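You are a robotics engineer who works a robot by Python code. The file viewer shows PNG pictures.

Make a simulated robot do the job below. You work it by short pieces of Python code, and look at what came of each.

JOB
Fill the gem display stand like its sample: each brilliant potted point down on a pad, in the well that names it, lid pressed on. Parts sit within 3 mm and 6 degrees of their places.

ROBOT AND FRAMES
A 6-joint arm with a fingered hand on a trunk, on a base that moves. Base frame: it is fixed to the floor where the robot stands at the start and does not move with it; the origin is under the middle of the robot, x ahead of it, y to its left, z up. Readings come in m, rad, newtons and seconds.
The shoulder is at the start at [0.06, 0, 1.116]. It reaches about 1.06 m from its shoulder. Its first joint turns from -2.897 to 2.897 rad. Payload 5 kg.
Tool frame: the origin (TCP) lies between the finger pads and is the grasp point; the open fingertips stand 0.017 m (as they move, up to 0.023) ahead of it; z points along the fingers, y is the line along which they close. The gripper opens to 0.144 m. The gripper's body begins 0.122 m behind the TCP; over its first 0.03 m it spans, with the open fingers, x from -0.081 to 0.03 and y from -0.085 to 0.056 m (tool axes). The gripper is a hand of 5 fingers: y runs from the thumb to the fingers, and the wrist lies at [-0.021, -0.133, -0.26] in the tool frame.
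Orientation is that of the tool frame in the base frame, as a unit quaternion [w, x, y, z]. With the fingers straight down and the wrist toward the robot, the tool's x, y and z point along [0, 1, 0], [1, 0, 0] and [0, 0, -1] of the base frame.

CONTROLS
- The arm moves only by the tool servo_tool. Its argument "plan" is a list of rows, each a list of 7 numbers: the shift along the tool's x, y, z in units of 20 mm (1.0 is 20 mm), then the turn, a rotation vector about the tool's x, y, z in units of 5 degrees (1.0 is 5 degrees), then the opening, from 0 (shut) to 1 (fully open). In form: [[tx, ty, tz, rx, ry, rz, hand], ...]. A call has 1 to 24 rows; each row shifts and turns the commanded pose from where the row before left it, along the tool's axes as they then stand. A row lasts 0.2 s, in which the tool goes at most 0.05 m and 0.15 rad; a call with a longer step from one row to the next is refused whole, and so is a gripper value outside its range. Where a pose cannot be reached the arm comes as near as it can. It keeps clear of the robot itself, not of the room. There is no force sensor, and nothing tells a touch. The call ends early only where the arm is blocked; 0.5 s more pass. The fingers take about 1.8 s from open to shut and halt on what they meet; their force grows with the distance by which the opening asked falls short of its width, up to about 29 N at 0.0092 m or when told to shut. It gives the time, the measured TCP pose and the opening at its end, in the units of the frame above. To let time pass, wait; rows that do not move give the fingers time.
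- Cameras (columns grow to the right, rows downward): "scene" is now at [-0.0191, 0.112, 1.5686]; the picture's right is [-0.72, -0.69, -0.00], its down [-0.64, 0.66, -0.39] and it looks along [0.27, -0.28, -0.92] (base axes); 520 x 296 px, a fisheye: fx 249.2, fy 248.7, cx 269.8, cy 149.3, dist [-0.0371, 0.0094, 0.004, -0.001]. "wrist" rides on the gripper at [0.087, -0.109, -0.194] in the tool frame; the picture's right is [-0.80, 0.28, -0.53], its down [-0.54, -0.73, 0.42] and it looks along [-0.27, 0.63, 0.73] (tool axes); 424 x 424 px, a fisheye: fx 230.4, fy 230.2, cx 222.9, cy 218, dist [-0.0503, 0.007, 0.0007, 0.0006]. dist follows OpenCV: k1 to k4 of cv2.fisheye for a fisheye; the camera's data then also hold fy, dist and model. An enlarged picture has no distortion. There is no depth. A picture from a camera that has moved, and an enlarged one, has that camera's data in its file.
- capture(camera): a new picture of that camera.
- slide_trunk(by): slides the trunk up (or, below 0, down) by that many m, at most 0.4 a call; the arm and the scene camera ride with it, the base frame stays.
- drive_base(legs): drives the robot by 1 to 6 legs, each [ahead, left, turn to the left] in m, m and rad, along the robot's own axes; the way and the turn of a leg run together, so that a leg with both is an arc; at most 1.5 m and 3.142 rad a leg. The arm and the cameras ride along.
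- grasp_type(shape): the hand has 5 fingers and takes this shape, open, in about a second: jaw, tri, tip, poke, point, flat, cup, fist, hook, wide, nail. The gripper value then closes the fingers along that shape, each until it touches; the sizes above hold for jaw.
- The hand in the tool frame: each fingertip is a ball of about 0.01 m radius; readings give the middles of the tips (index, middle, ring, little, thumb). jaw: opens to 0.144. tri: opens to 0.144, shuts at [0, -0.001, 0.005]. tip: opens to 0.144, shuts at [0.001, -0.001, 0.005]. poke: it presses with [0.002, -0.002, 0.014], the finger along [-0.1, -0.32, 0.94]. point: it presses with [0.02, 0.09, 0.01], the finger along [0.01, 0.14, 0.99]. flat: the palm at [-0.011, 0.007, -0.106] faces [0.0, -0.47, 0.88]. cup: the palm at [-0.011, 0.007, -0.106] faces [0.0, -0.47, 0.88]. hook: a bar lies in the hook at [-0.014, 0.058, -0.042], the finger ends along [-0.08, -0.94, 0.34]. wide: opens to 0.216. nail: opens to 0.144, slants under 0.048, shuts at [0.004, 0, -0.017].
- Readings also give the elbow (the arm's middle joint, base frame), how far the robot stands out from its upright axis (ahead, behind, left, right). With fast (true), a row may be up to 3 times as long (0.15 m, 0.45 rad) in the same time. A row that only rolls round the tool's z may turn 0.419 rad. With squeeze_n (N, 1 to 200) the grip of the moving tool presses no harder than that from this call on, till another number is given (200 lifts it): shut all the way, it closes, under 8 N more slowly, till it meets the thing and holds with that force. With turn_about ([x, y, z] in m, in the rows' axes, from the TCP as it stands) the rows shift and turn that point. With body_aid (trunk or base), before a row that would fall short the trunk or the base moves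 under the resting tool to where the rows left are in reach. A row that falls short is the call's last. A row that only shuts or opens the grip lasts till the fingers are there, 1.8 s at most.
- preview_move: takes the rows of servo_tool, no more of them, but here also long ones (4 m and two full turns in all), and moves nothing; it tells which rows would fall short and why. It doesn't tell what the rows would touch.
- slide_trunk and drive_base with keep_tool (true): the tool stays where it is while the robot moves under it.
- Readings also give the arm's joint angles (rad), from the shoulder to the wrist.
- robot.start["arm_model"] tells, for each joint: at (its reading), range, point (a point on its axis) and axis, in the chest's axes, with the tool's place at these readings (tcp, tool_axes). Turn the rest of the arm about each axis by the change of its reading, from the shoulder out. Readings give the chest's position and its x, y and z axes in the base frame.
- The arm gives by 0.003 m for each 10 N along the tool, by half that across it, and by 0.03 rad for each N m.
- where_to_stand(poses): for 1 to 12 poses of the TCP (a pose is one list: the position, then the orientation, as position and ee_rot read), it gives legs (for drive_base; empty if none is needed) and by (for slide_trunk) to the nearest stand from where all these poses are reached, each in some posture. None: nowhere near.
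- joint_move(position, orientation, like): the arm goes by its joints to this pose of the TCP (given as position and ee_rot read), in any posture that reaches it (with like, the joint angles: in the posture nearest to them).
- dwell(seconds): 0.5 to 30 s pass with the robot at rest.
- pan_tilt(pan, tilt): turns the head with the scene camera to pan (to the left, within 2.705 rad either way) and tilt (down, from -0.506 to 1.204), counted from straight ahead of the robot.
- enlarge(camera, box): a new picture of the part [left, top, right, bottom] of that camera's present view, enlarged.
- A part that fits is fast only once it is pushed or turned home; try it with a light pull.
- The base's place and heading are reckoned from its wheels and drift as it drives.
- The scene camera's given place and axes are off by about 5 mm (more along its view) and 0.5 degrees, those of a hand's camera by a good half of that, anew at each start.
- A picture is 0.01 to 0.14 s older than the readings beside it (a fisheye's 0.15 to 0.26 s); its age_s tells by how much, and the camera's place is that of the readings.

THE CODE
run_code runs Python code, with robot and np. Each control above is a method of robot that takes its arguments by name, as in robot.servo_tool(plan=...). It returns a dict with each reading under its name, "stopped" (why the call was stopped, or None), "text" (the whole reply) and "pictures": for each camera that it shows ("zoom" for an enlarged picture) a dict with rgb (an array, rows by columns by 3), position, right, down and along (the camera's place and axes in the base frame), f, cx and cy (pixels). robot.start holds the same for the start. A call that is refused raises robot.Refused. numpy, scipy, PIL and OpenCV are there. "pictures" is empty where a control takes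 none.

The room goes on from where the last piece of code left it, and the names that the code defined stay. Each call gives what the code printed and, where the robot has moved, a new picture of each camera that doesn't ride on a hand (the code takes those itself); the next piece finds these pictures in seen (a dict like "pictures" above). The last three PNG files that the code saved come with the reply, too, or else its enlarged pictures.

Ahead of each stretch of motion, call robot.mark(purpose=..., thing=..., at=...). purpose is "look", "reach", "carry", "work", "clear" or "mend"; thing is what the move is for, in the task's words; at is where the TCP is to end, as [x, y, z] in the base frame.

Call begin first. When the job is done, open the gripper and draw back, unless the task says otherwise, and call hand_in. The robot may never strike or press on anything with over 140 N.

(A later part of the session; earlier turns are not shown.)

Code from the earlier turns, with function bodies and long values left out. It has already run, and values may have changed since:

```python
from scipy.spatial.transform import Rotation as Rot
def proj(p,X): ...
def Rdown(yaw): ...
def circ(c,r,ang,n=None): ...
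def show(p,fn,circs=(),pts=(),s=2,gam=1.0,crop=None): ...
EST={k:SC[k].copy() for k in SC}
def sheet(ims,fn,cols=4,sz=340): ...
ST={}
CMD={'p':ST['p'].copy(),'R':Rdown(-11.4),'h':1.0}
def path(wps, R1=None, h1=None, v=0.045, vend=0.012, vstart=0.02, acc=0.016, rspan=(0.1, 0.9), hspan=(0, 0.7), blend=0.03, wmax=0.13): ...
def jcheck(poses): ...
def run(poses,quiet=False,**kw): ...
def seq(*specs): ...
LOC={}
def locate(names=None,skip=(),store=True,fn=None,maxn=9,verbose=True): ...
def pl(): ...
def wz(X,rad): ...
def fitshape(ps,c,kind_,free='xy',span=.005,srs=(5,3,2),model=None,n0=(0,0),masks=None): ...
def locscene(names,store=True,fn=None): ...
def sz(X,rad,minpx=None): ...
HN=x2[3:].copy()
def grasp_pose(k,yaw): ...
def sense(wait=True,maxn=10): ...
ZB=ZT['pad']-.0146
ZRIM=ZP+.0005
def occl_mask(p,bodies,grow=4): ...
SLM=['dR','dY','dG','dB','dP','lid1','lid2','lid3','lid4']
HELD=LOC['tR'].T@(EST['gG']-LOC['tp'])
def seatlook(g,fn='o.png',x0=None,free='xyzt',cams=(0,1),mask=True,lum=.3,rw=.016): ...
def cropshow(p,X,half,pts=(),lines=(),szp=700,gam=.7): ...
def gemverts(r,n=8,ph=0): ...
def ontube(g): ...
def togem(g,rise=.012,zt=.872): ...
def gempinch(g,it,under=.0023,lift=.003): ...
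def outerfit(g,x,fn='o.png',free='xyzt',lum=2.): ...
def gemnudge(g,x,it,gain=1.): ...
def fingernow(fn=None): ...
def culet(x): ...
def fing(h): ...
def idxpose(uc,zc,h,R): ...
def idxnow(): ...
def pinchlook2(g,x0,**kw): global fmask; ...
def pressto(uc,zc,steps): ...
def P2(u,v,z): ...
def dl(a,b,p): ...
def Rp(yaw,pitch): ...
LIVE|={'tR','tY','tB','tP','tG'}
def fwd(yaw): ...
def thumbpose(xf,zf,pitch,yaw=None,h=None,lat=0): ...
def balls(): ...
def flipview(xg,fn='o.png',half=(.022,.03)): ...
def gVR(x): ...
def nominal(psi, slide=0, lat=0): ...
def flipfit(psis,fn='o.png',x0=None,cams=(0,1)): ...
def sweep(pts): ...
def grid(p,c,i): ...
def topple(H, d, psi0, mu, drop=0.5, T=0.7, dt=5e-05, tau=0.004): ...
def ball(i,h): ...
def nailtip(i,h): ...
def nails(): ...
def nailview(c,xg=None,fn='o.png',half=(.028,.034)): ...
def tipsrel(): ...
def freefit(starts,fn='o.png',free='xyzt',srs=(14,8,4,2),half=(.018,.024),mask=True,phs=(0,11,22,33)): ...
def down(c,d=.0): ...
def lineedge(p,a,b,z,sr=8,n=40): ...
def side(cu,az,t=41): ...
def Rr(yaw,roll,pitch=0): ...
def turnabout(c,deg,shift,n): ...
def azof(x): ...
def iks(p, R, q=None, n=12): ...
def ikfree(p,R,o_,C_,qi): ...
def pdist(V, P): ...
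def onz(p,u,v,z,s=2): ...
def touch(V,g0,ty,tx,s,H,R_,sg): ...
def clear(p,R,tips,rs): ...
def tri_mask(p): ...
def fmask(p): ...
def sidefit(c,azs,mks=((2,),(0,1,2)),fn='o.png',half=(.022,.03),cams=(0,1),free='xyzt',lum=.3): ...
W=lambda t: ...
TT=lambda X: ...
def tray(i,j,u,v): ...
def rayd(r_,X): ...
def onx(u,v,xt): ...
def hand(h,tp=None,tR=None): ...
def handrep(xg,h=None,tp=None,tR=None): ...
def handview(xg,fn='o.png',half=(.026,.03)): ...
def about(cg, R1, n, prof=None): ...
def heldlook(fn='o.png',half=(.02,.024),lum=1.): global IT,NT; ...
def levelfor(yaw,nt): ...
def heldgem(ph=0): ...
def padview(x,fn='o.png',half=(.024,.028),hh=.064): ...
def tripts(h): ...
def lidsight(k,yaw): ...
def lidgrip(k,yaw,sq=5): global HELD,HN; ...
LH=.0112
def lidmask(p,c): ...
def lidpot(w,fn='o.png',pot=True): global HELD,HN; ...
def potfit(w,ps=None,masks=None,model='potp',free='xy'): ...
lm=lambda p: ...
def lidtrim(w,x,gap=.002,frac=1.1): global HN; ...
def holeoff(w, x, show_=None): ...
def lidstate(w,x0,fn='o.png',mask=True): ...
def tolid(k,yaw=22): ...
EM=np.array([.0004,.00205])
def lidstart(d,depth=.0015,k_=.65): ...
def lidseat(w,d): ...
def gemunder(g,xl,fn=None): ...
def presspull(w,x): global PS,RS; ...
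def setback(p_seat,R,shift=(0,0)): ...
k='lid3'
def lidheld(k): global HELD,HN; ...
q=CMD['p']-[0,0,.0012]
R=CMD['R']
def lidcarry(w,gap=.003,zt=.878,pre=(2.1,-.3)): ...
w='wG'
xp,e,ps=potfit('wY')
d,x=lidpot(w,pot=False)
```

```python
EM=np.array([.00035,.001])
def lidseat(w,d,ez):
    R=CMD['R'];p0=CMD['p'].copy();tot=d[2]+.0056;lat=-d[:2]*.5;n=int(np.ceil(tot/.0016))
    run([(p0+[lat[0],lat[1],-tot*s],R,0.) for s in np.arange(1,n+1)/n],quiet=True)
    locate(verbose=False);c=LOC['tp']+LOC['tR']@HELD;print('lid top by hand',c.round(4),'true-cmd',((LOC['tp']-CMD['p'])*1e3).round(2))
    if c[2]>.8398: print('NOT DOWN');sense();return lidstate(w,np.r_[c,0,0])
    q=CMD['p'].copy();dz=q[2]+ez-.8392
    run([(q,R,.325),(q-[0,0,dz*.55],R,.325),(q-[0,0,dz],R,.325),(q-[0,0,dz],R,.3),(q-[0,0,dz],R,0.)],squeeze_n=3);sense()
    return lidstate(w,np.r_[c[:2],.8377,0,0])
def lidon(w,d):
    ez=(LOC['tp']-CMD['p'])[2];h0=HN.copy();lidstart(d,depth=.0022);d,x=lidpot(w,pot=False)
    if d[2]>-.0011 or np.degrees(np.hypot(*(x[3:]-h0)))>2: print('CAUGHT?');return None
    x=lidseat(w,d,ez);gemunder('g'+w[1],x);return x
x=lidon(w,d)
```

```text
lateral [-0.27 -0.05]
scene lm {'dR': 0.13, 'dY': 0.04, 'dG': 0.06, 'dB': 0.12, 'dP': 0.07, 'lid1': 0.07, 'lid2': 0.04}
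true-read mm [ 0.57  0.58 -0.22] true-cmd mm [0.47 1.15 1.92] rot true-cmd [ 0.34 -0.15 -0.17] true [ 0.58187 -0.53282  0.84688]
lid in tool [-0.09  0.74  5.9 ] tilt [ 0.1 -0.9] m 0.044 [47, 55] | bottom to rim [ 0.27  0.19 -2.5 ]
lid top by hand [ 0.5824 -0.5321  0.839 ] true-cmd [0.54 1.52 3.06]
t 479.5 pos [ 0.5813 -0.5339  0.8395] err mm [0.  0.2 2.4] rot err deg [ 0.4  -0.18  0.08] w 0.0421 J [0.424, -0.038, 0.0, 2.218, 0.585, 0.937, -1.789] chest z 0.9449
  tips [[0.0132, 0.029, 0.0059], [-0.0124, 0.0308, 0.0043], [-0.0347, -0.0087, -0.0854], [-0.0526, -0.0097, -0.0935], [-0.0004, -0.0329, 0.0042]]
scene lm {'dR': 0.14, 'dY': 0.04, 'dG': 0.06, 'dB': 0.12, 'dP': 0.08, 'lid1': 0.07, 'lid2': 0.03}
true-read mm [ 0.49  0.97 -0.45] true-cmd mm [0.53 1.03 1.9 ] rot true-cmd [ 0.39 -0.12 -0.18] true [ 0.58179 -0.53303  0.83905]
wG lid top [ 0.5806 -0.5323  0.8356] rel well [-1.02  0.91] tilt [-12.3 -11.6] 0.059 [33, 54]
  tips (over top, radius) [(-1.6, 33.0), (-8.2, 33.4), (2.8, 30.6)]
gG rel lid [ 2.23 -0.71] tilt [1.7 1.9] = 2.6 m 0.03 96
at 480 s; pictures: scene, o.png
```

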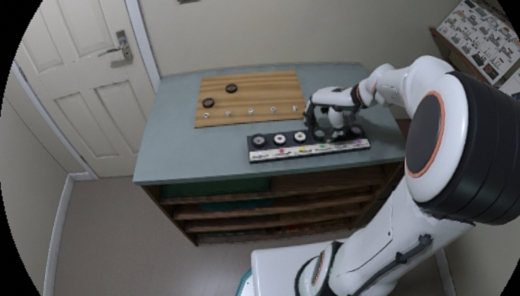

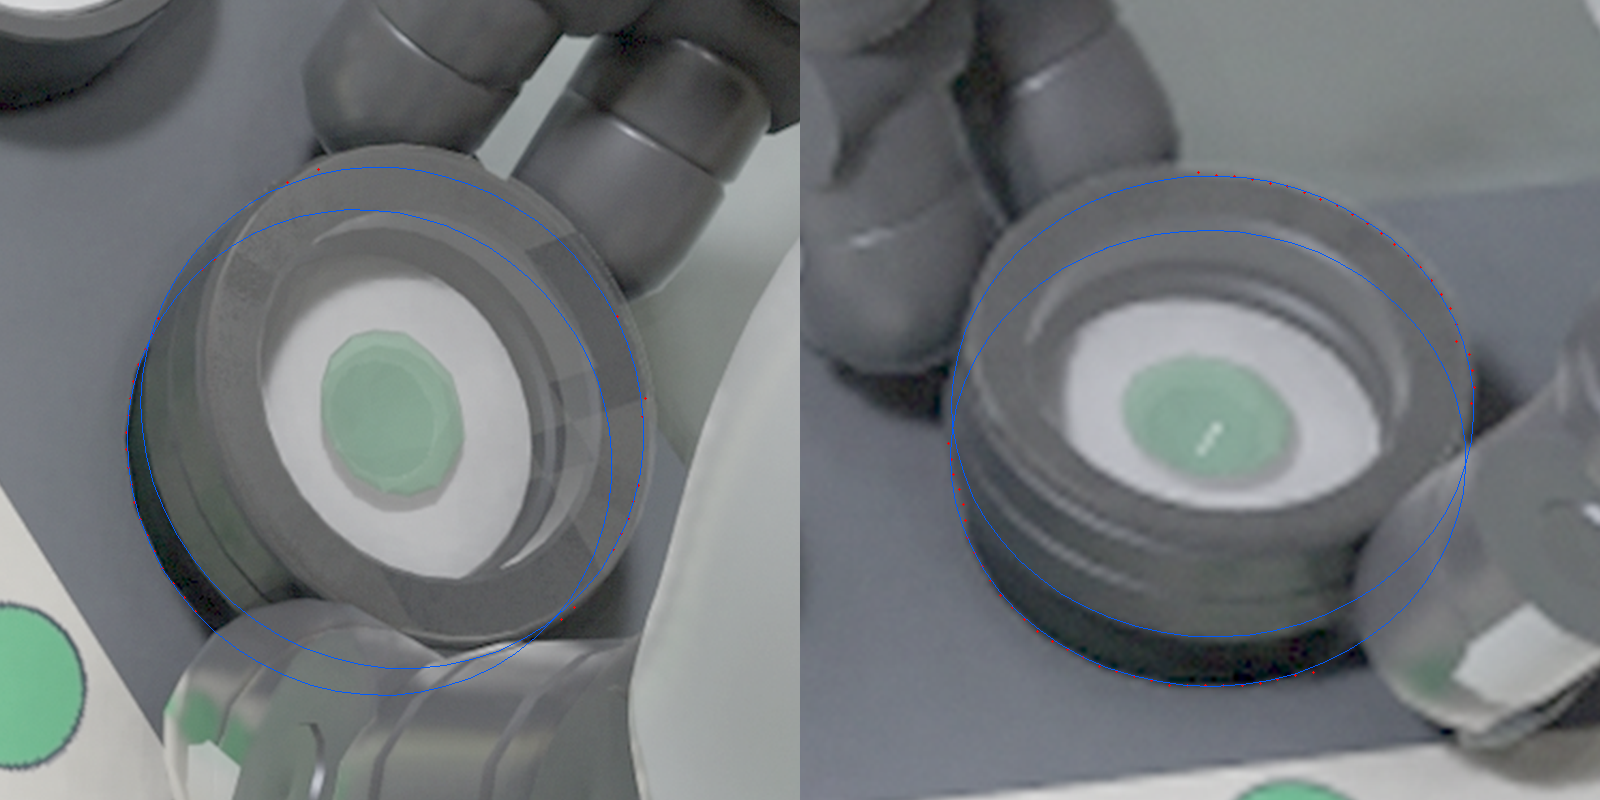

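```python
def lidstate(w,x0,fn='o.png',mask=True,zs=(0,.0013)):
    P=EST['pot'+w];ps=[wz(P+[0,0,.003],.04),sz(P+[0,0,.002],.04)];mk=[occl_mask(p,fmask(p),4) for p in ps] if mask else None;res=[]
    for dz in zs:
        x,e,m=fitshape(ps,x0[:3]+[0,0,dz],'lid',span=0,free='xyz',n0=x0[3:5],srs=(5,3),masks=mk)
        x,e,m=fitshape(ps,x[:3],'lid',span=0,free='xyzt',n0=x0[3:5],srs=(3,2.5,2),masks=mk);res.append((m+.2*(1-sum(len(a) for q in e for a in q)/160),x,e,m))
    _,x,e,m=min(res,key=lambda t:t[0]);ax=Rot.from_rotvec([x[3],x[4],0]).apply([0,0,1.]);a=np.linspace(0,6.3,60)
    print(w,'lid top',x[:3].round(4),'rel well',((x[:2]-EST[w][:2])*1e3).round(2),'tilt',np.degrees(x[3:]).round(1),round(m,3),[sum(map(len,q)) for q in e])
    T=np.array(ST['r']['fingertips']);o=[]
    for i in(0,1,4):
        b=LOC['tp']+LOC['tR']@T[i]-x[:3];o.append((round(float(b@ax*1e3),1),round(float(np.linalg.norm(b-ax*(b@ax))*1e3),1)))
    print('  tips (over top, radius)',o)
    if fn:sheet([cropshow(p,P+[0,0,.002],.036,szp=800,gam=.45,pts=ee,lines=[proj(p,circ(x[:3]+ax*dz,r_,a,x[3:])) for dz,r_ in((0,.0234),(-.0109,.0234))]) for p,ee in zip(ps,e)],fn,2,800)
    return x
x=lidstate(w,np.r_[.5824,-.5323,.8378,0,0]);xx=gemunder('gG',x)
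```

```text
wG lid top [ 0.5823 -0.533   0.839 ] rel well [0.68 0.24] tilt [-0.4 -1.2] 0.048 [45, 53]
  tips (over top, radius) [(-4.8, 32.2), (-5.3, 32.6), (-2.9, 32.1)]
gG rel lid [-1.57  0.46] tilt [1.5 1.6] = 2.2 m 0.024 96
at 480 s; pictures: o.png
```

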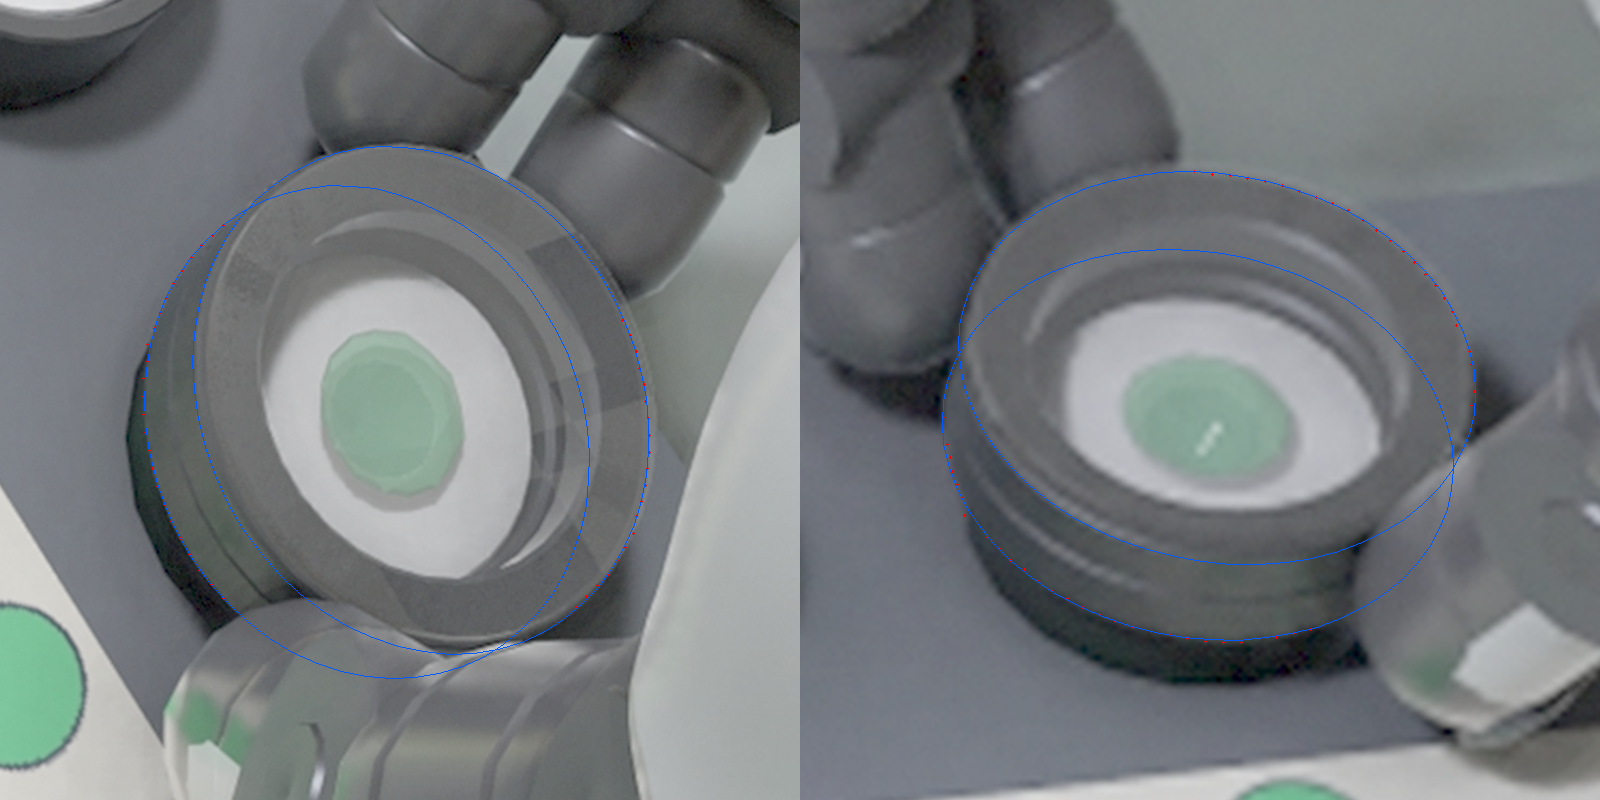

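```python
def presspull(w,x):
    global PS,RS
    rem=max(0,x[2]-.8377);PS=CMD['p']-[0,0,rem];RS=CMD['R'].copy();robot.mark(purpose='work',thing='lid',at=(LOC['tp']-[0,0,rem]).tolist())
    run([(PS-[0,0,z_],RS,0.) for z_ in(-rem,.0015-rem*.7,.0032-rem*.3,.0048,.0052,.0052)],squeeze_n=13,quiet=True);locate(verbose=False);print('pressed: true-cmd',((LOC['tp']-CMD['p'])*1e3).round(2),'TCP z',LOC['tp'][2].round(4))
    run([(PS+[0,0,z_],RS,0.) for z_ in(-.003,-.001,.0005,.0018,.0028)],quiet=True);sense()
    x2=lidstate(w,np.r_[x[:2],.840,0,0]);gemunder('g'+w[1],x2);return x2
x2=presspull(w,x)
```

```text
pressed: true-cmd [0.76 0.94 5.12] TCP z 0.8358
scene lm {'dR': 0.14, 'dY': 0.04, 'dG': 0.06, 'dB': 0.12, 'dP': 0.08, 'lid1': 0.07, 'lid2': 0.03}
true-read mm [ 0.11  0.44 -0.58] true-cmd mm [0.24 1.3  2.23] rot true-cmd [ 0.34 -0.17 -0.18] true [ 0.58151 -0.53276  0.84092]
wG lid top [ 0.5823 -0.5322  0.8413] rel well [0.68 1.01] tilt [-0.3 -0.4] 0.062 [39, 54]
  tips (over top, radius) [(-6.3, 31.0), (-5.5, 30.8), (-5.2, 31.8)]
gG rel lid [-0.55 -0.03] tilt [0.7 1.6] = 1.7 m 0.03 96
at 483 s; pictures: scene, o.png
```

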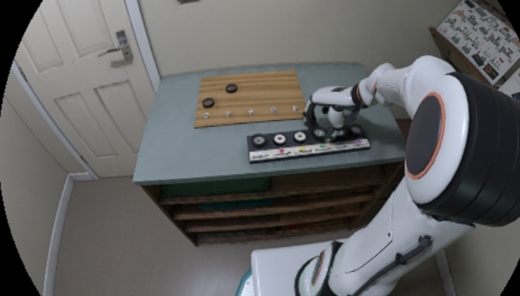

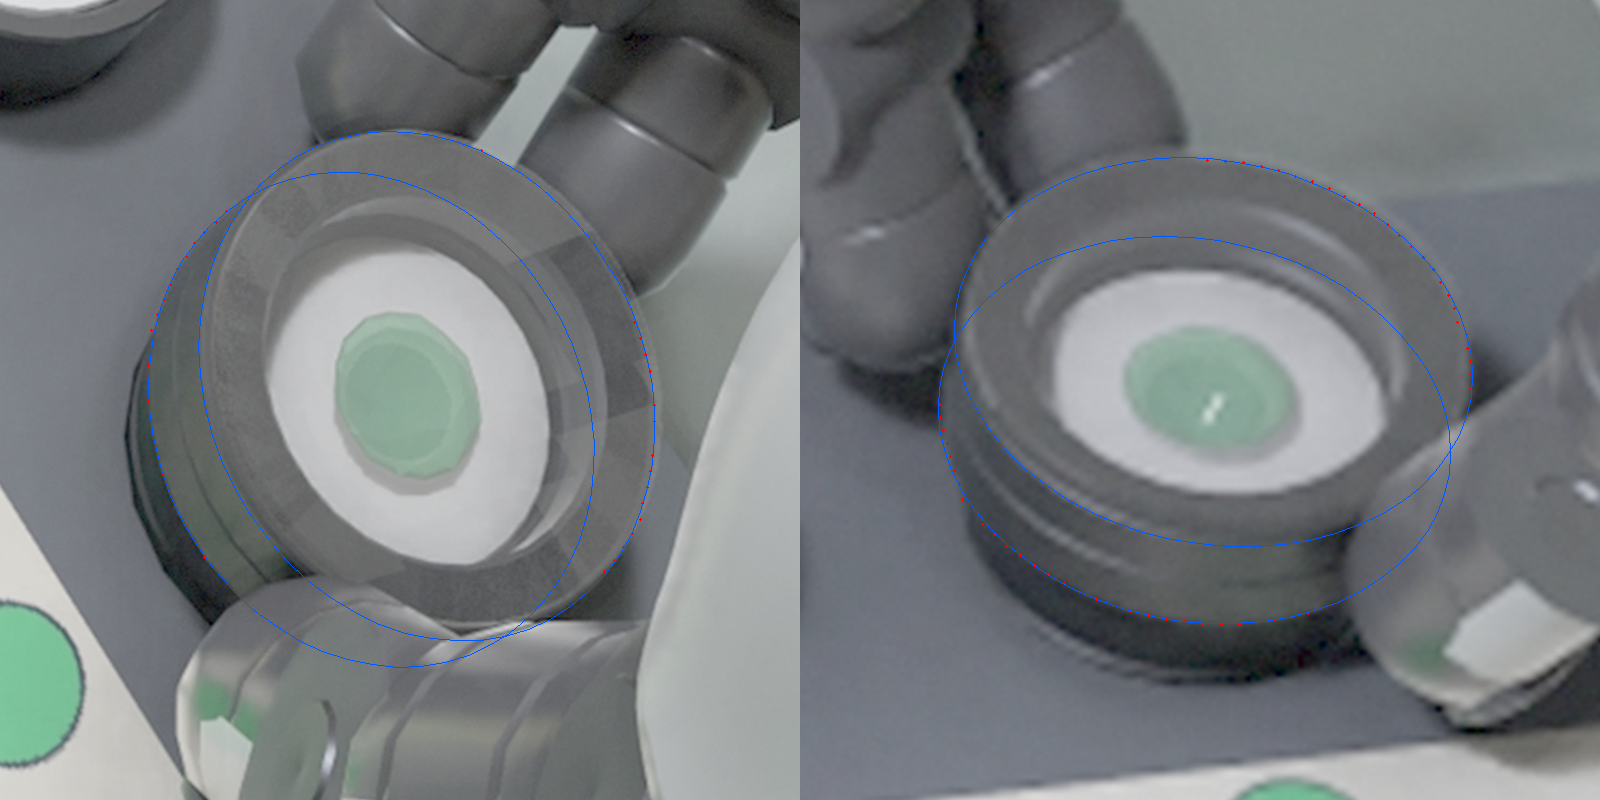

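```python
def backdown(w,x2):
    seat=CMD['p']-[0,0,x2[2]-.8377];sh=-(x2[:2]-EST[w][:2])*.6;setback(seat,RS,sh)
backdown(w,x2);k='lid2';tolid(k)
```

```text
ik err 0.0 min|J6| 0.74 max step 0.11 end [-0.2   0.63  0.    1.31  0.2   0.74 -0.81]
21
t 490.7 pos [ 0.9093 -0.3154  0.8429] err mm [0.1 1.2 3.3] rot err deg [ 0.25 -0.03 -0.14] w 0.0596 J [-0.204, 0.62, 0.0, 1.307, 0.194, 0.74, -0.808] chest z 0.946
  tips [[0.0122, 0.0398, 0.0054], [-0.0121, 0.0406, 0.0067], [-0.0357, -0.0103, -0.078], [-0.0512, -0.0122, -0.0875], [-0.0004, -0.0403, 0.0039]]
scene lm {'dR': 0.08, 'dY': 0.03, 'lid1': 0.06}
true-read mm [ 1.   -0.52  0.57] true-cmd mm [1.2  1.   3.96] rot true-cmd [ 0.15 -0.05 -0.33] true [ 0.9104  -0.31562  0.84357]
lid2 moved [-0.08  0.    0.  ] 0.055 [77, 71] hand off [ 0.2 -0.7 17.2]
at 491 s; pictures: scene, o.png
```

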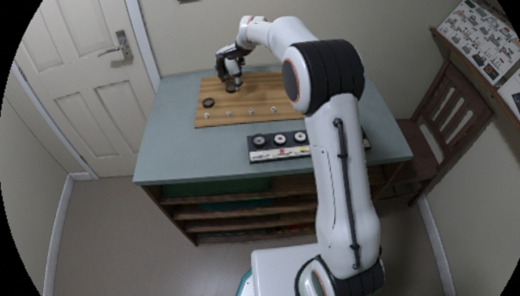

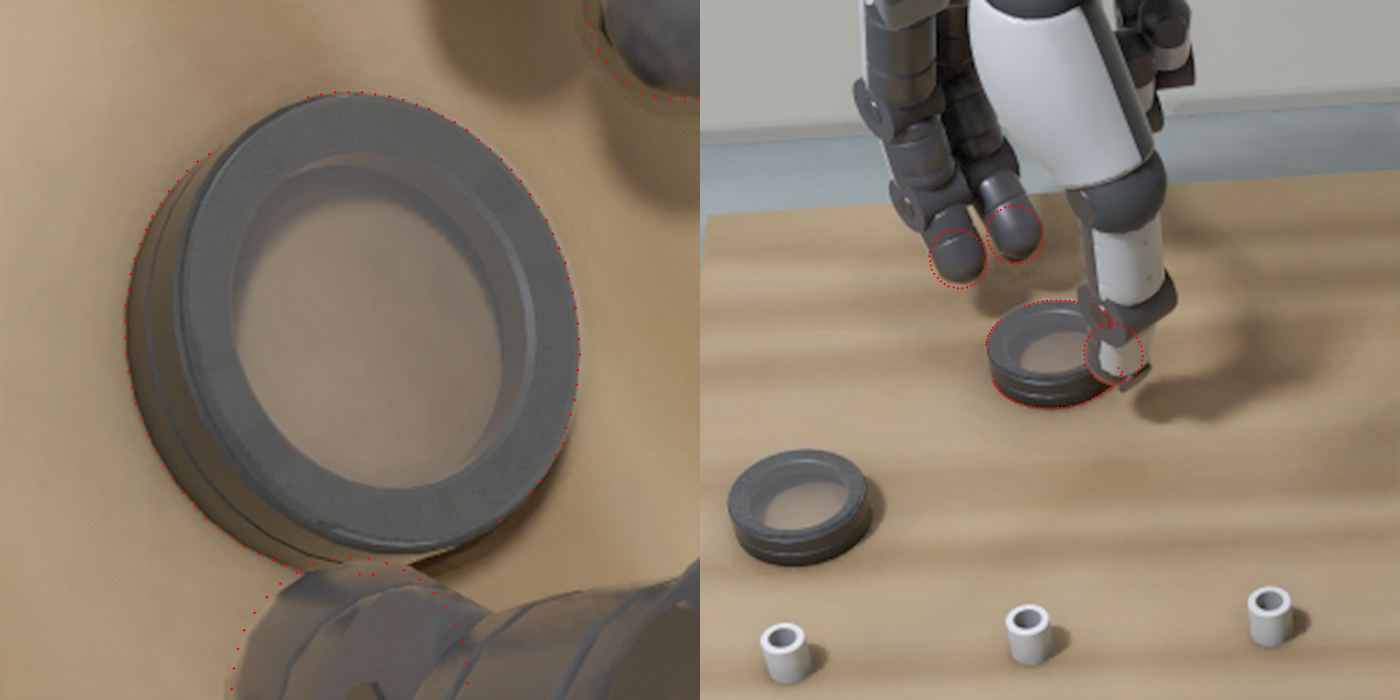

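```python
def lidgrip(k,yaw,sq=4):
    tg=grasp_pose(k,yaw);g_=CMD['p']+(tg-LOC['tp'])
    pp=path([np.r_[g_[:2],CMD['p'][2]-.004],g_],h1=.35,hspan=(.3,1),v=.0048,vstart=.004,vend=.002,acc=.001,blend=.002)
    run(pp,squeeze_n=sq,quiet=True);locate(verbose=False);dz=max(0,(LOC['tp'][2]+ST['p'][2]-.0005)/2-tg[2]);print('high by',round(dz*1e3,2))
    q=CMD['p']-[0,0,min(dz,.0015)];run([(q,CMD['R'],.32),(q,CMD['R'],0.)]);lidheld(k)
lidgrip(k,22)
```

```text
high by 0.0
t 493.8 pos [ 0.9096 -0.3161  0.827 ] err mm [ 0.7 -0.2  4.6] rot err deg [ 0.25 -0.03 -0.14] w 0.0416 J [-0.206, 0.634, 0.0, 1.328, 0.22, 0.702, -0.819] chest z 0.946
  tips [[0.0119, 0.0304, 0.0058], [-0.0125, 0.0301, 0.0044], [-0.0356, -0.0109, -0.0818], [-0.0507, -0.0114, -0.0911], [0.0, -0.0306, 0.0033]]
scene lm {'dR': 0.08, 'dY': 0.03, 'lid1': 0.06}
true-read mm [ 0.4   1.03 -0.74] true-cmd mm [1.08 0.81 3.87] rot true-cmd [ 0.2  -0.09 -0.31] true [ 0.91    -0.31507  0.82626]
lid2 shift [0.47 0.24 0.  ] 0.075 in tool [0.46 0.49 5.26] free fit [-0.2  -0.02  0.27] [ 0.7 -0.3] 0.051 TCP over board 16.7
at 494 s; pictures: scene, o.png
```

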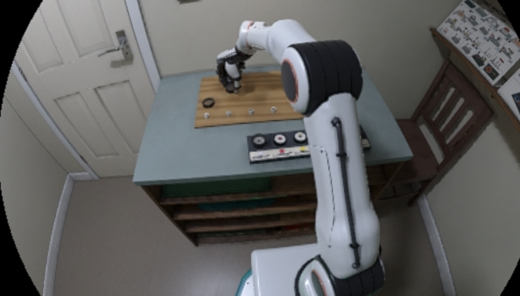

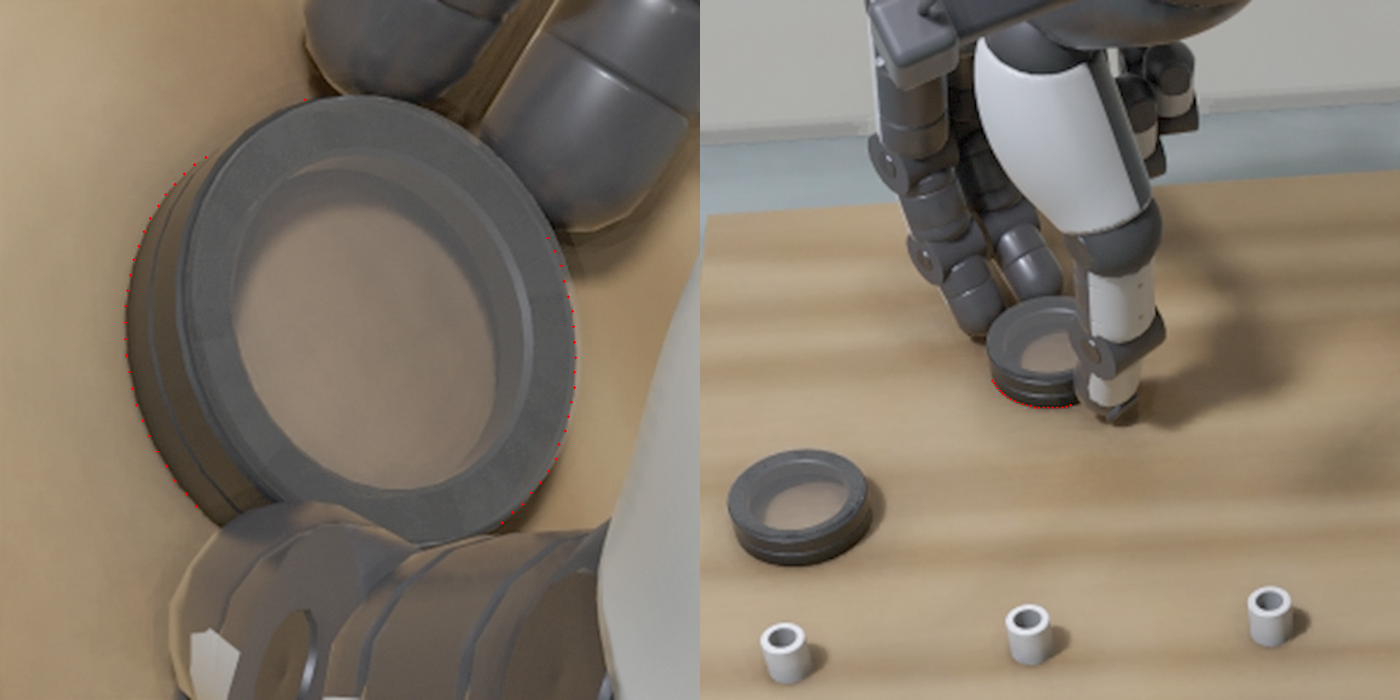

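```python
w='wY';lidcarry(w,gap=.004,pre=(0,0));d,x=lidpot(w,pot=False)
xp,e,ps=potfit('wR');xg=seatlook('gR',fn='a.png',lum=.5,rw=.012,mask=False);_=seatlook('gR',fn=None,lum=.5,rw=.012,mask=False,cams=(0,),free='xyt',x0=xg)
```

```text
ik err 0.0 min|J6| 0.7 max step 0.14 end [ 0.25 -0.15  0.    2.29  0.58  0.8  -1.58]
19 rows
t 498.7 pos [ 0.5913 -0.471   0.8547] err mm [-0.2  1.1  3.6] rot err deg [ 0.25 -0.03 -0.14] w 0.0414 J [0.244, -0.15, 0.0, 2.288, 0.565, 0.801, -1.566] chest z 0.9452
  tips [[0.0125, 0.0314, 0.0053], [-0.012, 0.0297, 0.0054], [-0.0358, -0.0075, -0.0888], [-0.0521, -0.0092, -0.0955], [0.0012, -0.0307, 0.0036]]
scene lm {'dR': 0.11, 'dY': 0.03, 'dG': 0.06, 'dB': 0.09, 'dP': 0.06, 'lid1': 0.07}
true-read mm [ 0.92  0.15 -0.99] true-cmd mm [0.81 0.91 2.76] rot true-cmd [ 0.17 -0.09 -0.33] true [ 0.59232 -0.47115  0.85381]
lid in tool [0.5  1.03 5.75] tilt [ 2.3 -0.3] m 0.042 [49, 50] | bottom to rim [1.02 0.61 4.58]
wR pot [ 0.28 -0.12  0.  ] rel well [-0.38 -0.58] 0.078 [68, 81]
gR rel hole [-0.22  0.29  2.03] tilt [2.5 3. ] = 3.9 m 0.023 [96, 96]
gR rel hole [-0.22  0.29  2.03] tilt [2.7 2.8] = 3.9 m 0.023 [96]
at 499 s; pictures: scene, o.png, a.png
```

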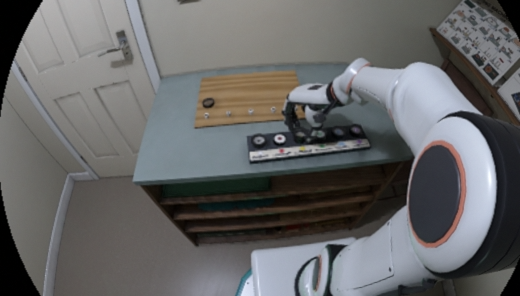

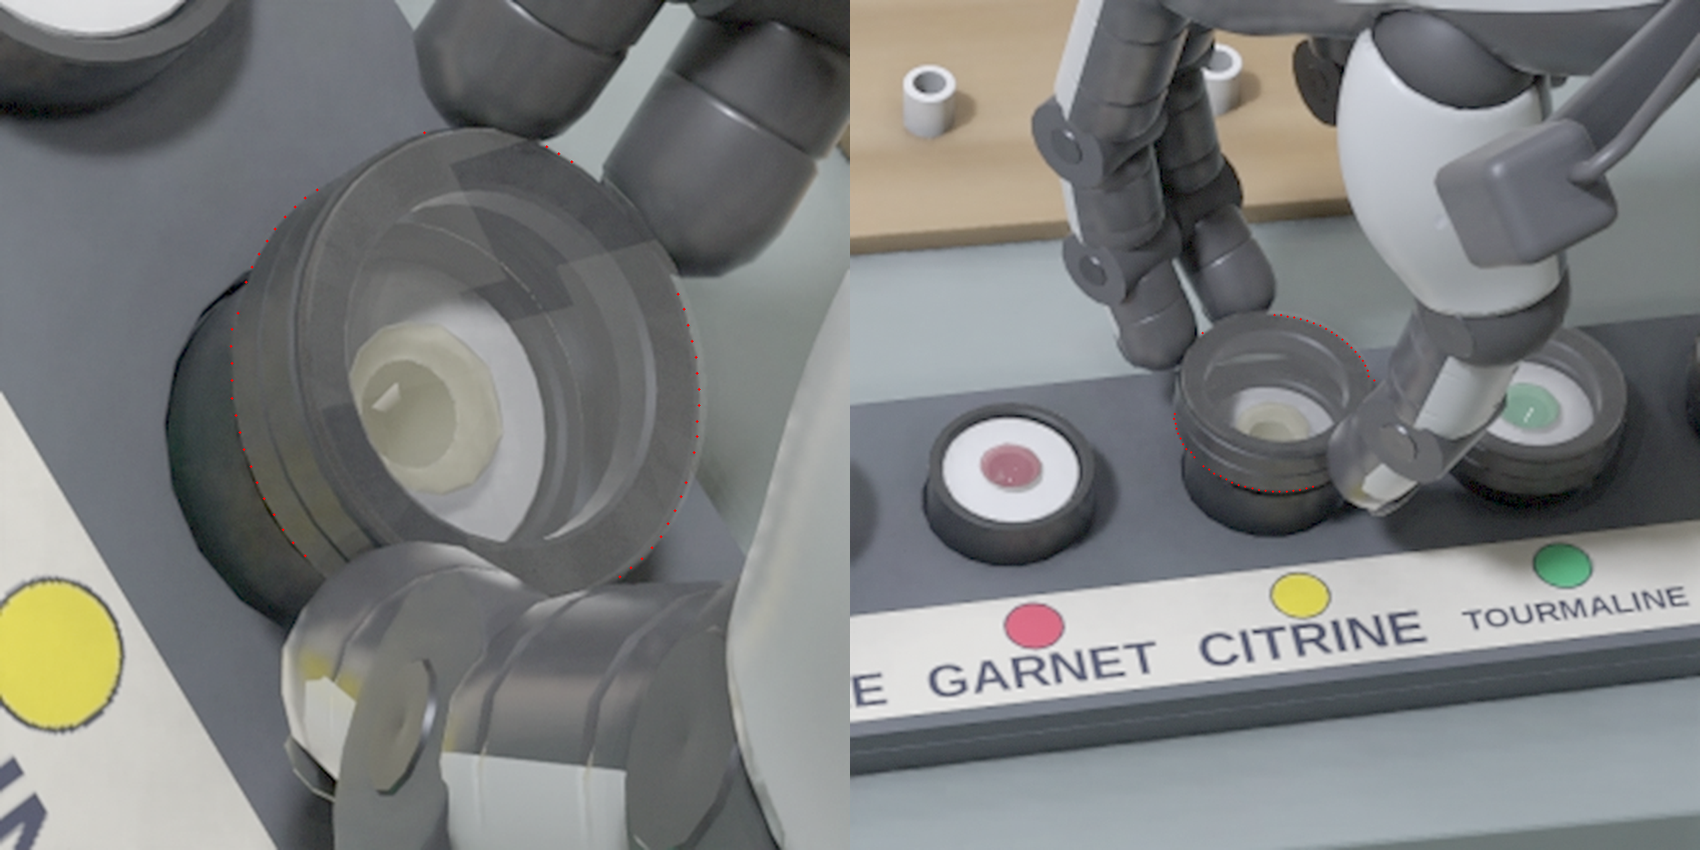

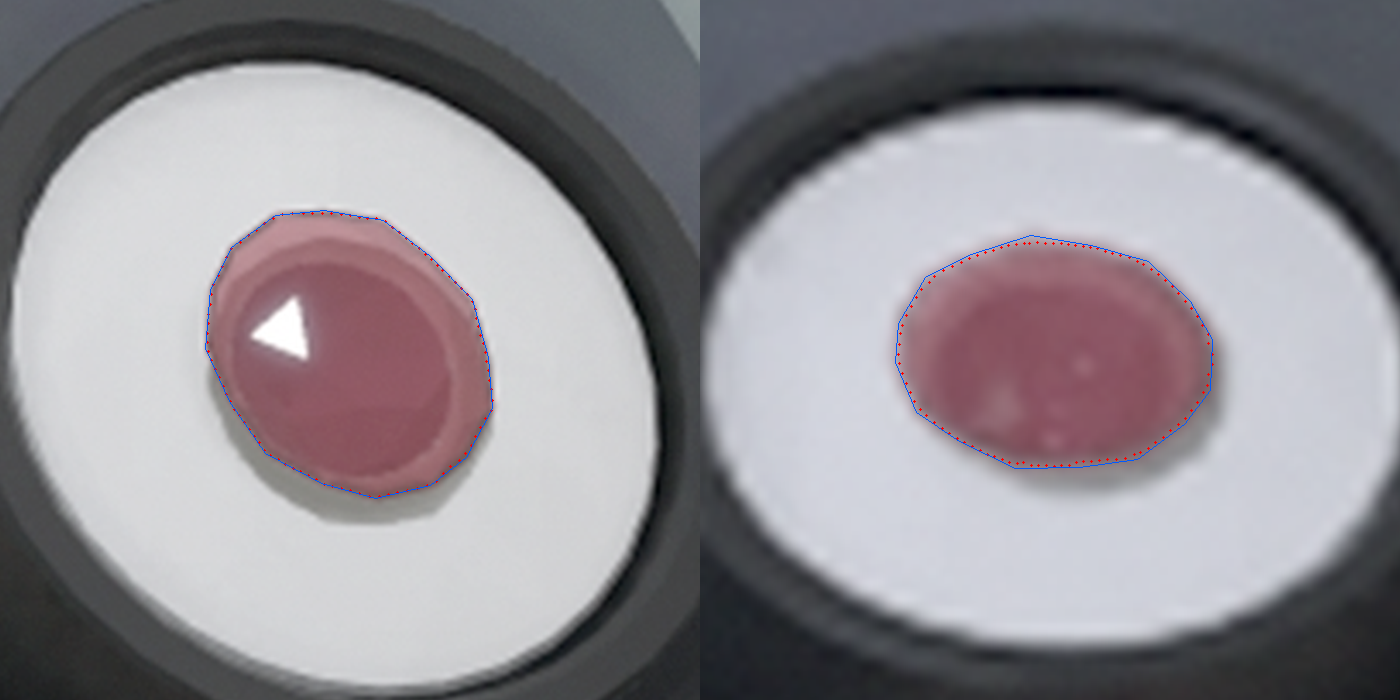

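```python
EST['potwR']=xp[:3].copy()
lidtrim(w,x,gap=.0017,frac=.95);d,x=lidpot(w,pot=False)
```

```text
scene lm {'dR': 0.11, 'dY': 0.04, 'dG': 0.06, 'dB': 0.1, 'dP': 0.06, 'lid1': 0.08}
true-read mm [ 0.08  0.03 -0.37] true-cmd mm [0.51 0.74 3.22] rot true-cmd [ 0.19 -0.15  0.02] true [ 0.59108 -0.47127  0.85143]
lid in tool [0.46 1.09 5.98] tilt [ 0.2 -0.1] m 0.049 [48, 46] | bottom to rim [-0.2  -0.16  1.92]
at 500 s; pictures: scene, o.png
```

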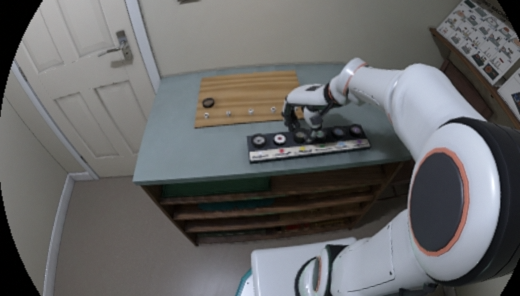

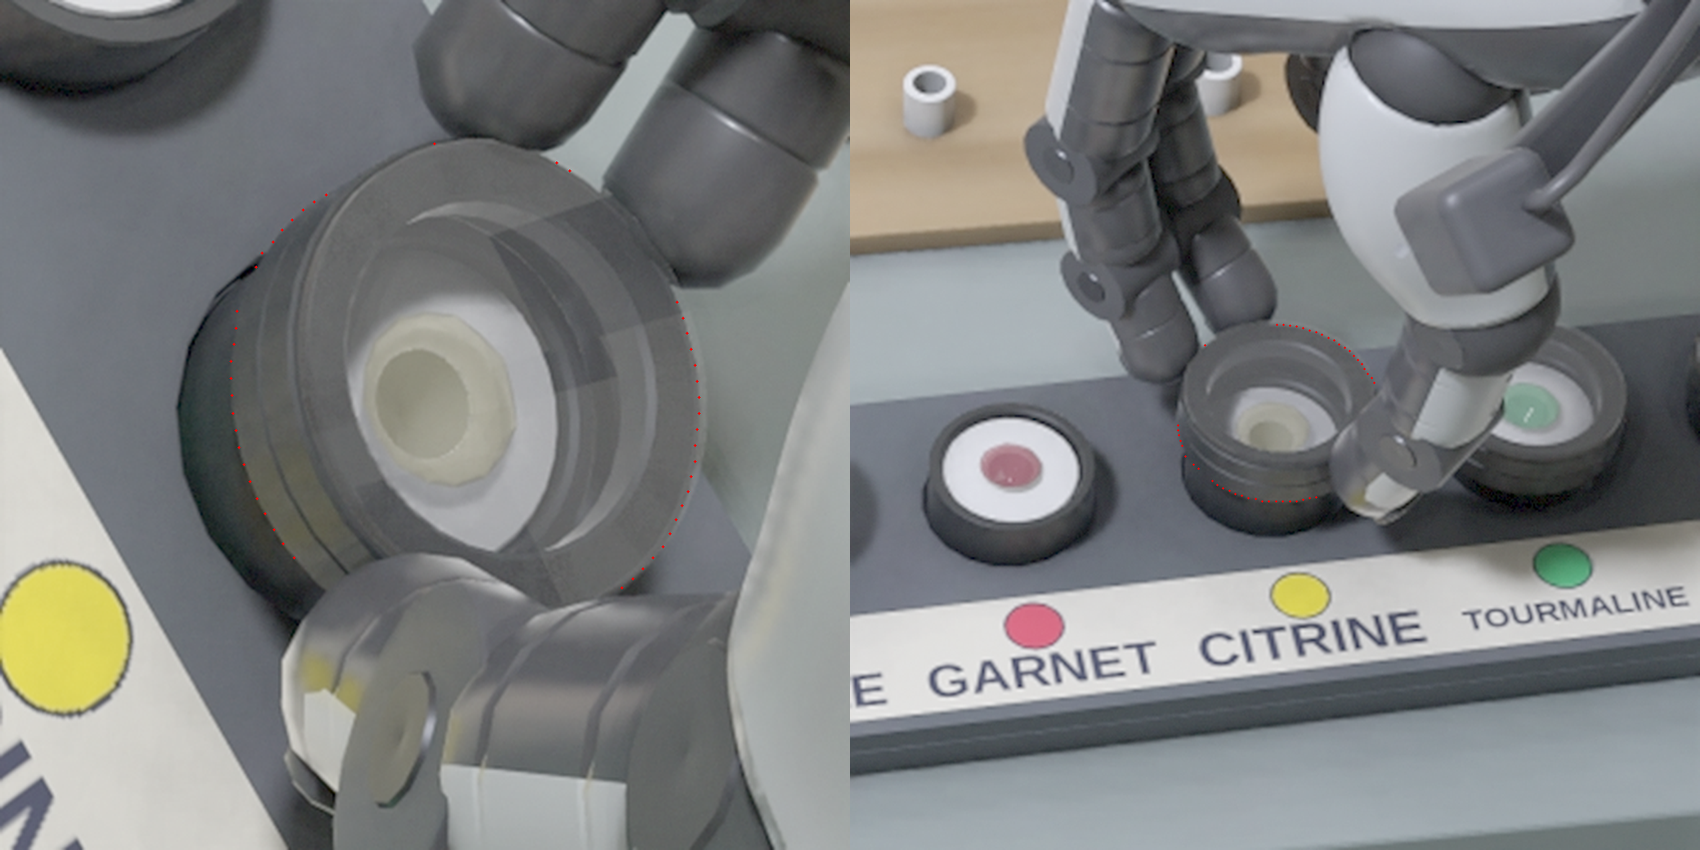

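```python
EM=np.array([.0006,.0009])
x=lidon(w,d)
xg=seatlook('gR',fn=None,lum=.5,rw=.012,mask=False)
```

```text
lateral [0.14 0.06]
scene lm {'dR': 0.11, 'dY': 0.04, 'dG': 0.06, 'dB': 0.1, 'dP': 0.06, 'lid1': 0.08}
true-read mm [-1.02  0.3  -1.37] true-cmd mm [0.66 0.56 3.04] rot true-cmd [ 0.22 -0.15  0.03] true [ 0.59138 -0.4714   0.84713]
lid in tool [0.38 1.08 6.02] tilt [-0.1 -0.5] m 0.062 [49, 44] | bottom to rim [ 0.17 -0.43 -2.41]
lid top by hand [ 0.5928 -0.4707  0.8393] true-cmd [1.28 0.53 4.41]
t 504.8 pos [ 0.5917 -0.4712  0.8395] err mm [1.1 0.5 3.5] rot err deg [ 0.19 -0.16  0.18] w 0.0427 J [0.22, -0.14, 0.0, 2.311, 0.574, 0.733, -1.557] chest z 0.9452
  tips [[0.0117, 0.0312, 0.0063], [-0.0123, 0.0312, 0.004], [-0.0353, -0.0093, -0.0803], [-0.0518, -0.0114, -0.0904], [0.0002, -0.0323, 0.004]]
scene lm {'dR': 0.12, 'dY': 0.04, 'dG': 0.06, 'dB': 0.09, 'dP': 0.07, 'lid1': 0.07}
true-read mm [ 0.34 -0.05 -0.86] true-cmd mm [1.41 0.5  2.65] rot true-cmd [ 0.24 -0.14  0.03] true [ 0.59204 -0.47125  0.83864]
wY lid top [ 0.5931 -0.47    0.8386] rel well [1.52 0.03] tilt [-0.6  0.2] 0.053 [49, 48]
  tips (over top, radius) [(-6.4, 32.9), (-5.3, 32.4), (-2.9, 32.2)]
gY rel lid [-1.32  0.11] tilt [-2.6  1.2] = 2.9 m 0.025 96
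gR rel hole [-0.16  0.25  1.93] tilt [2.5 2.9] = 3.8 m 0.027 [96, 96]
at 505 s; pictures: scene, o.png
```

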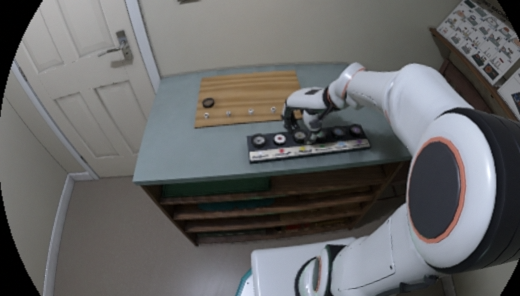

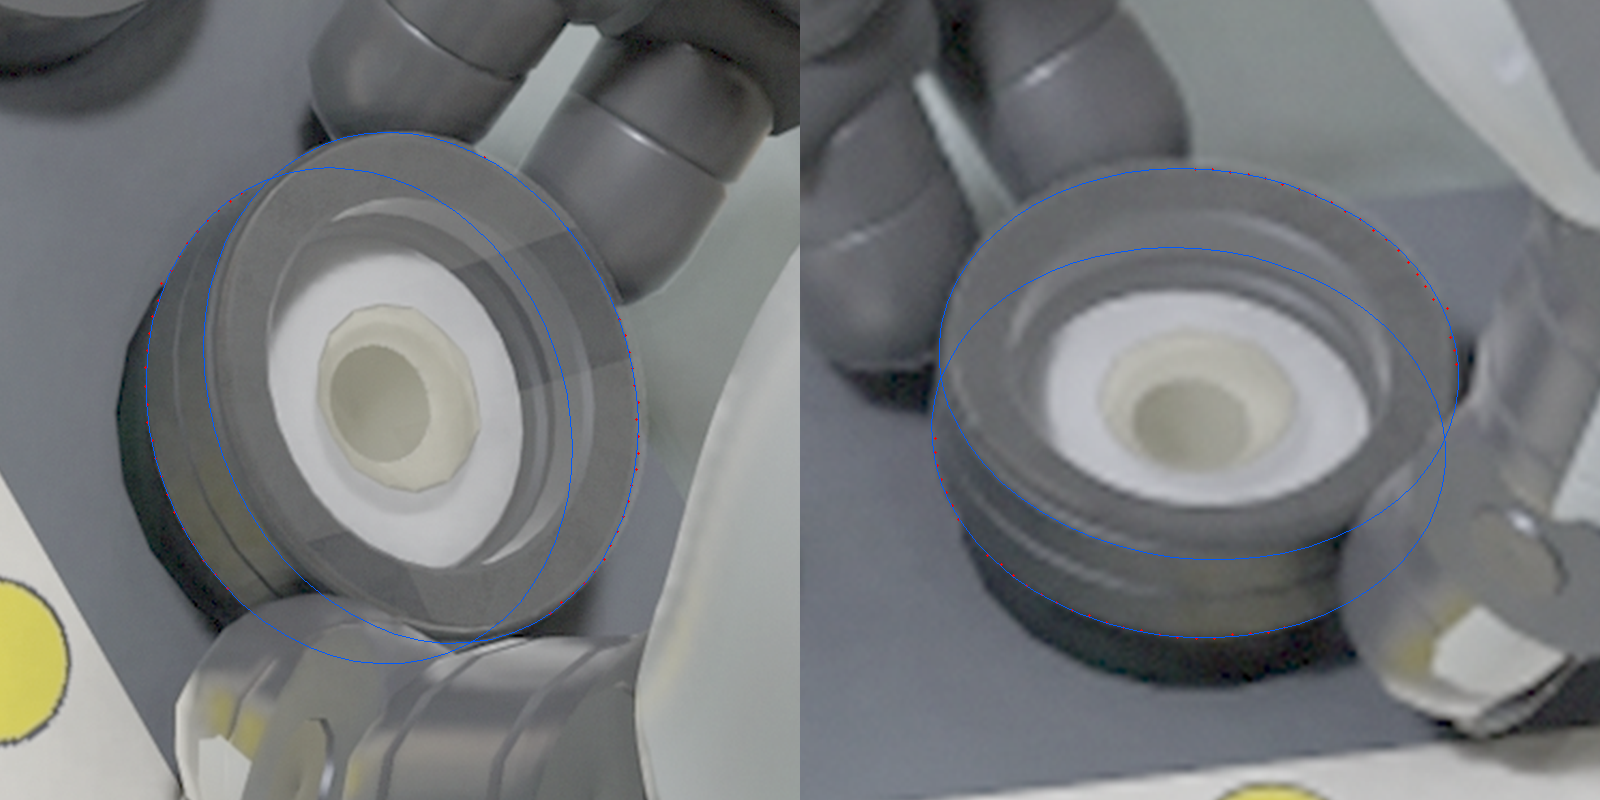

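```python
def presspull(w,x):
    global PS,RS
    rem=max(0,x[2]-.8377);sh=-(x[:2]-EST[w][:2])*.45;PS=CMD['p']+[sh[0],sh[1],-rem];RS=CMD['R'].copy();robot.mark(purpose='work',thing='lid',at=(LOC['tp']-[0,0,rem]).tolist())
    run([(PS-[0,0,z_],RS,0.) for z_ in(-rem,.0015-rem*.7,.0032-rem*.3,.0048,.0052,.0052)],squeeze_n=13,quiet=True);locate(verbose=False);print('pressed: true-cmd',((LOC['tp']-CMD['p'])*1e3).round(2),'TCP z',LOC['tp'][2].round(4))
    run([(PS+[0,0,z_],RS,0.) for z_ in(-.003,-.001,.0005,.0016,.0024)],quiet=True);sense()
    x2=lidstate(w,np.r_[x[:2]+sh,.840,0,0]);gemunder('g'+w[1],x2);return x2
x2=presspull(w,x)
xg=seatlook('gR',fn=None,lum=.5,rw=.012,mask=False)
```

```text
pressed: true-cmd [1.59 0.56 6.35] TCP z 0.8363
scene lm {'dR': 0.11, 'dY': 0.03, 'dG': 0.06, 'dB': 0.09, 'dP': 0.06, 'lid1': 0.07}
true-read mm [-0.18  1.44 -0.78] true-cmd mm [0.77 0.59 2.4 ] rot true-cmd [ 0.19 -0.17  0.04] true [ 0.59072 -0.47116  0.83992]
wY lid top [ 0.5916 -0.4699  0.84  ] rel well [-0.03  0.12] tilt [-0.2 -0. ] 0.049 [45, 47]
  tips (over top, radius) [(-7.4, 30.5), (-4.6, 31.6), (-3.5, 31.3)]
gY rel lid [-0.03  0.01] tilt [-3.1  1.6] = 3.5 m 0.024 96
gR rel hole [-0.29  0.29  2.08] tilt [2.4 2.9] = 3.8 m 0.029 [96, 96]
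at 509 s; pictures: scene, o.png
```

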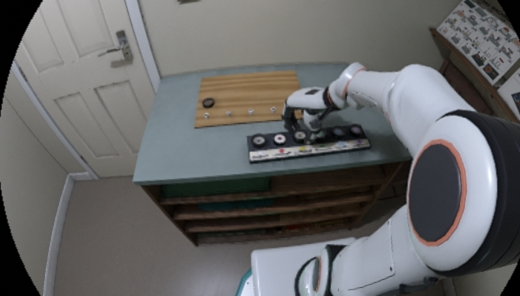

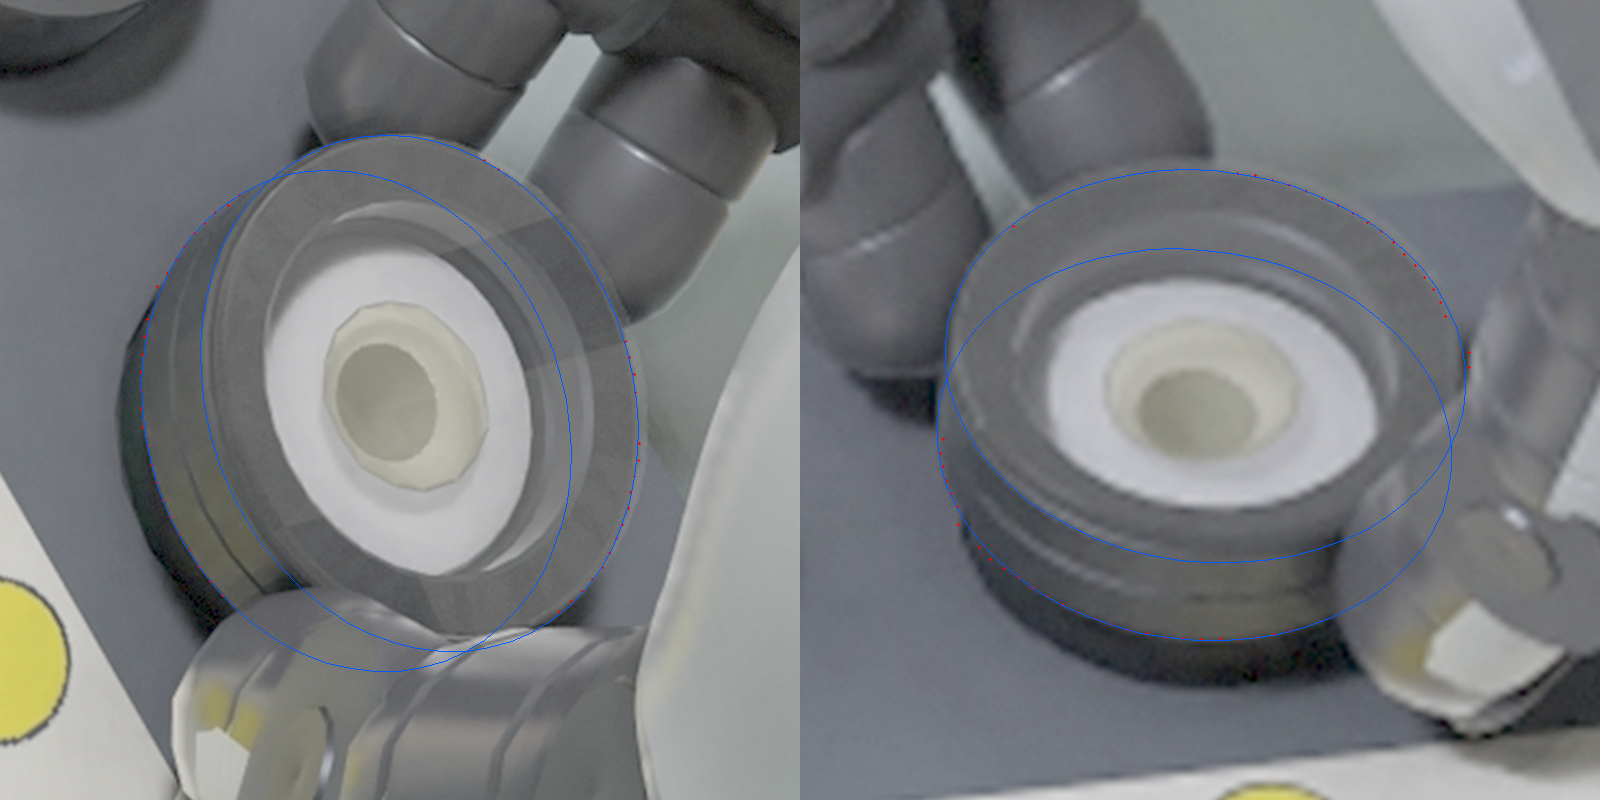

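```python
backdown(w,x2);k='lid1';tolid(k)
```

```text
ik err 0.0 min|J6| 0.59 max step 0.11 end [-0.37  0.49  0.    1.51  0.11  0.59 -0.55]
20
t 516.0 pos [ 0.8552 -0.2163  0.8433] err mm [0.4 1.3 4.2] rot err deg [0.32 0.06 0.17] w 0.0596 J [-0.372, 0.489, 0.0, 1.511, 0.117, 0.602, -0.559] chest z 0.9448
  tips [[0.0137, 0.0404, 0.0056], [-0.013, 0.0398, 0.0056], [-0.0352, -0.0104, -0.079], [-0.0518, -0.0102, -0.0883], [0.0001, -0.042, 0.0039]]
scene lm {'dR': 0.01}
true-read mm [-0.14  0.4  -0.02] true-cmd mm [0.26 1.7  4.1 ] rot true-cmd [ 0.32 -0.04  0.08] true [ 0.85506 -0.2159   0.84318]
lid1 moved [-0.06 -0.03  0.  ] 0.059 [76, 57] hand off [-0.7  0.3 16.8]
at 517 s; pictures: scene, o.png
```

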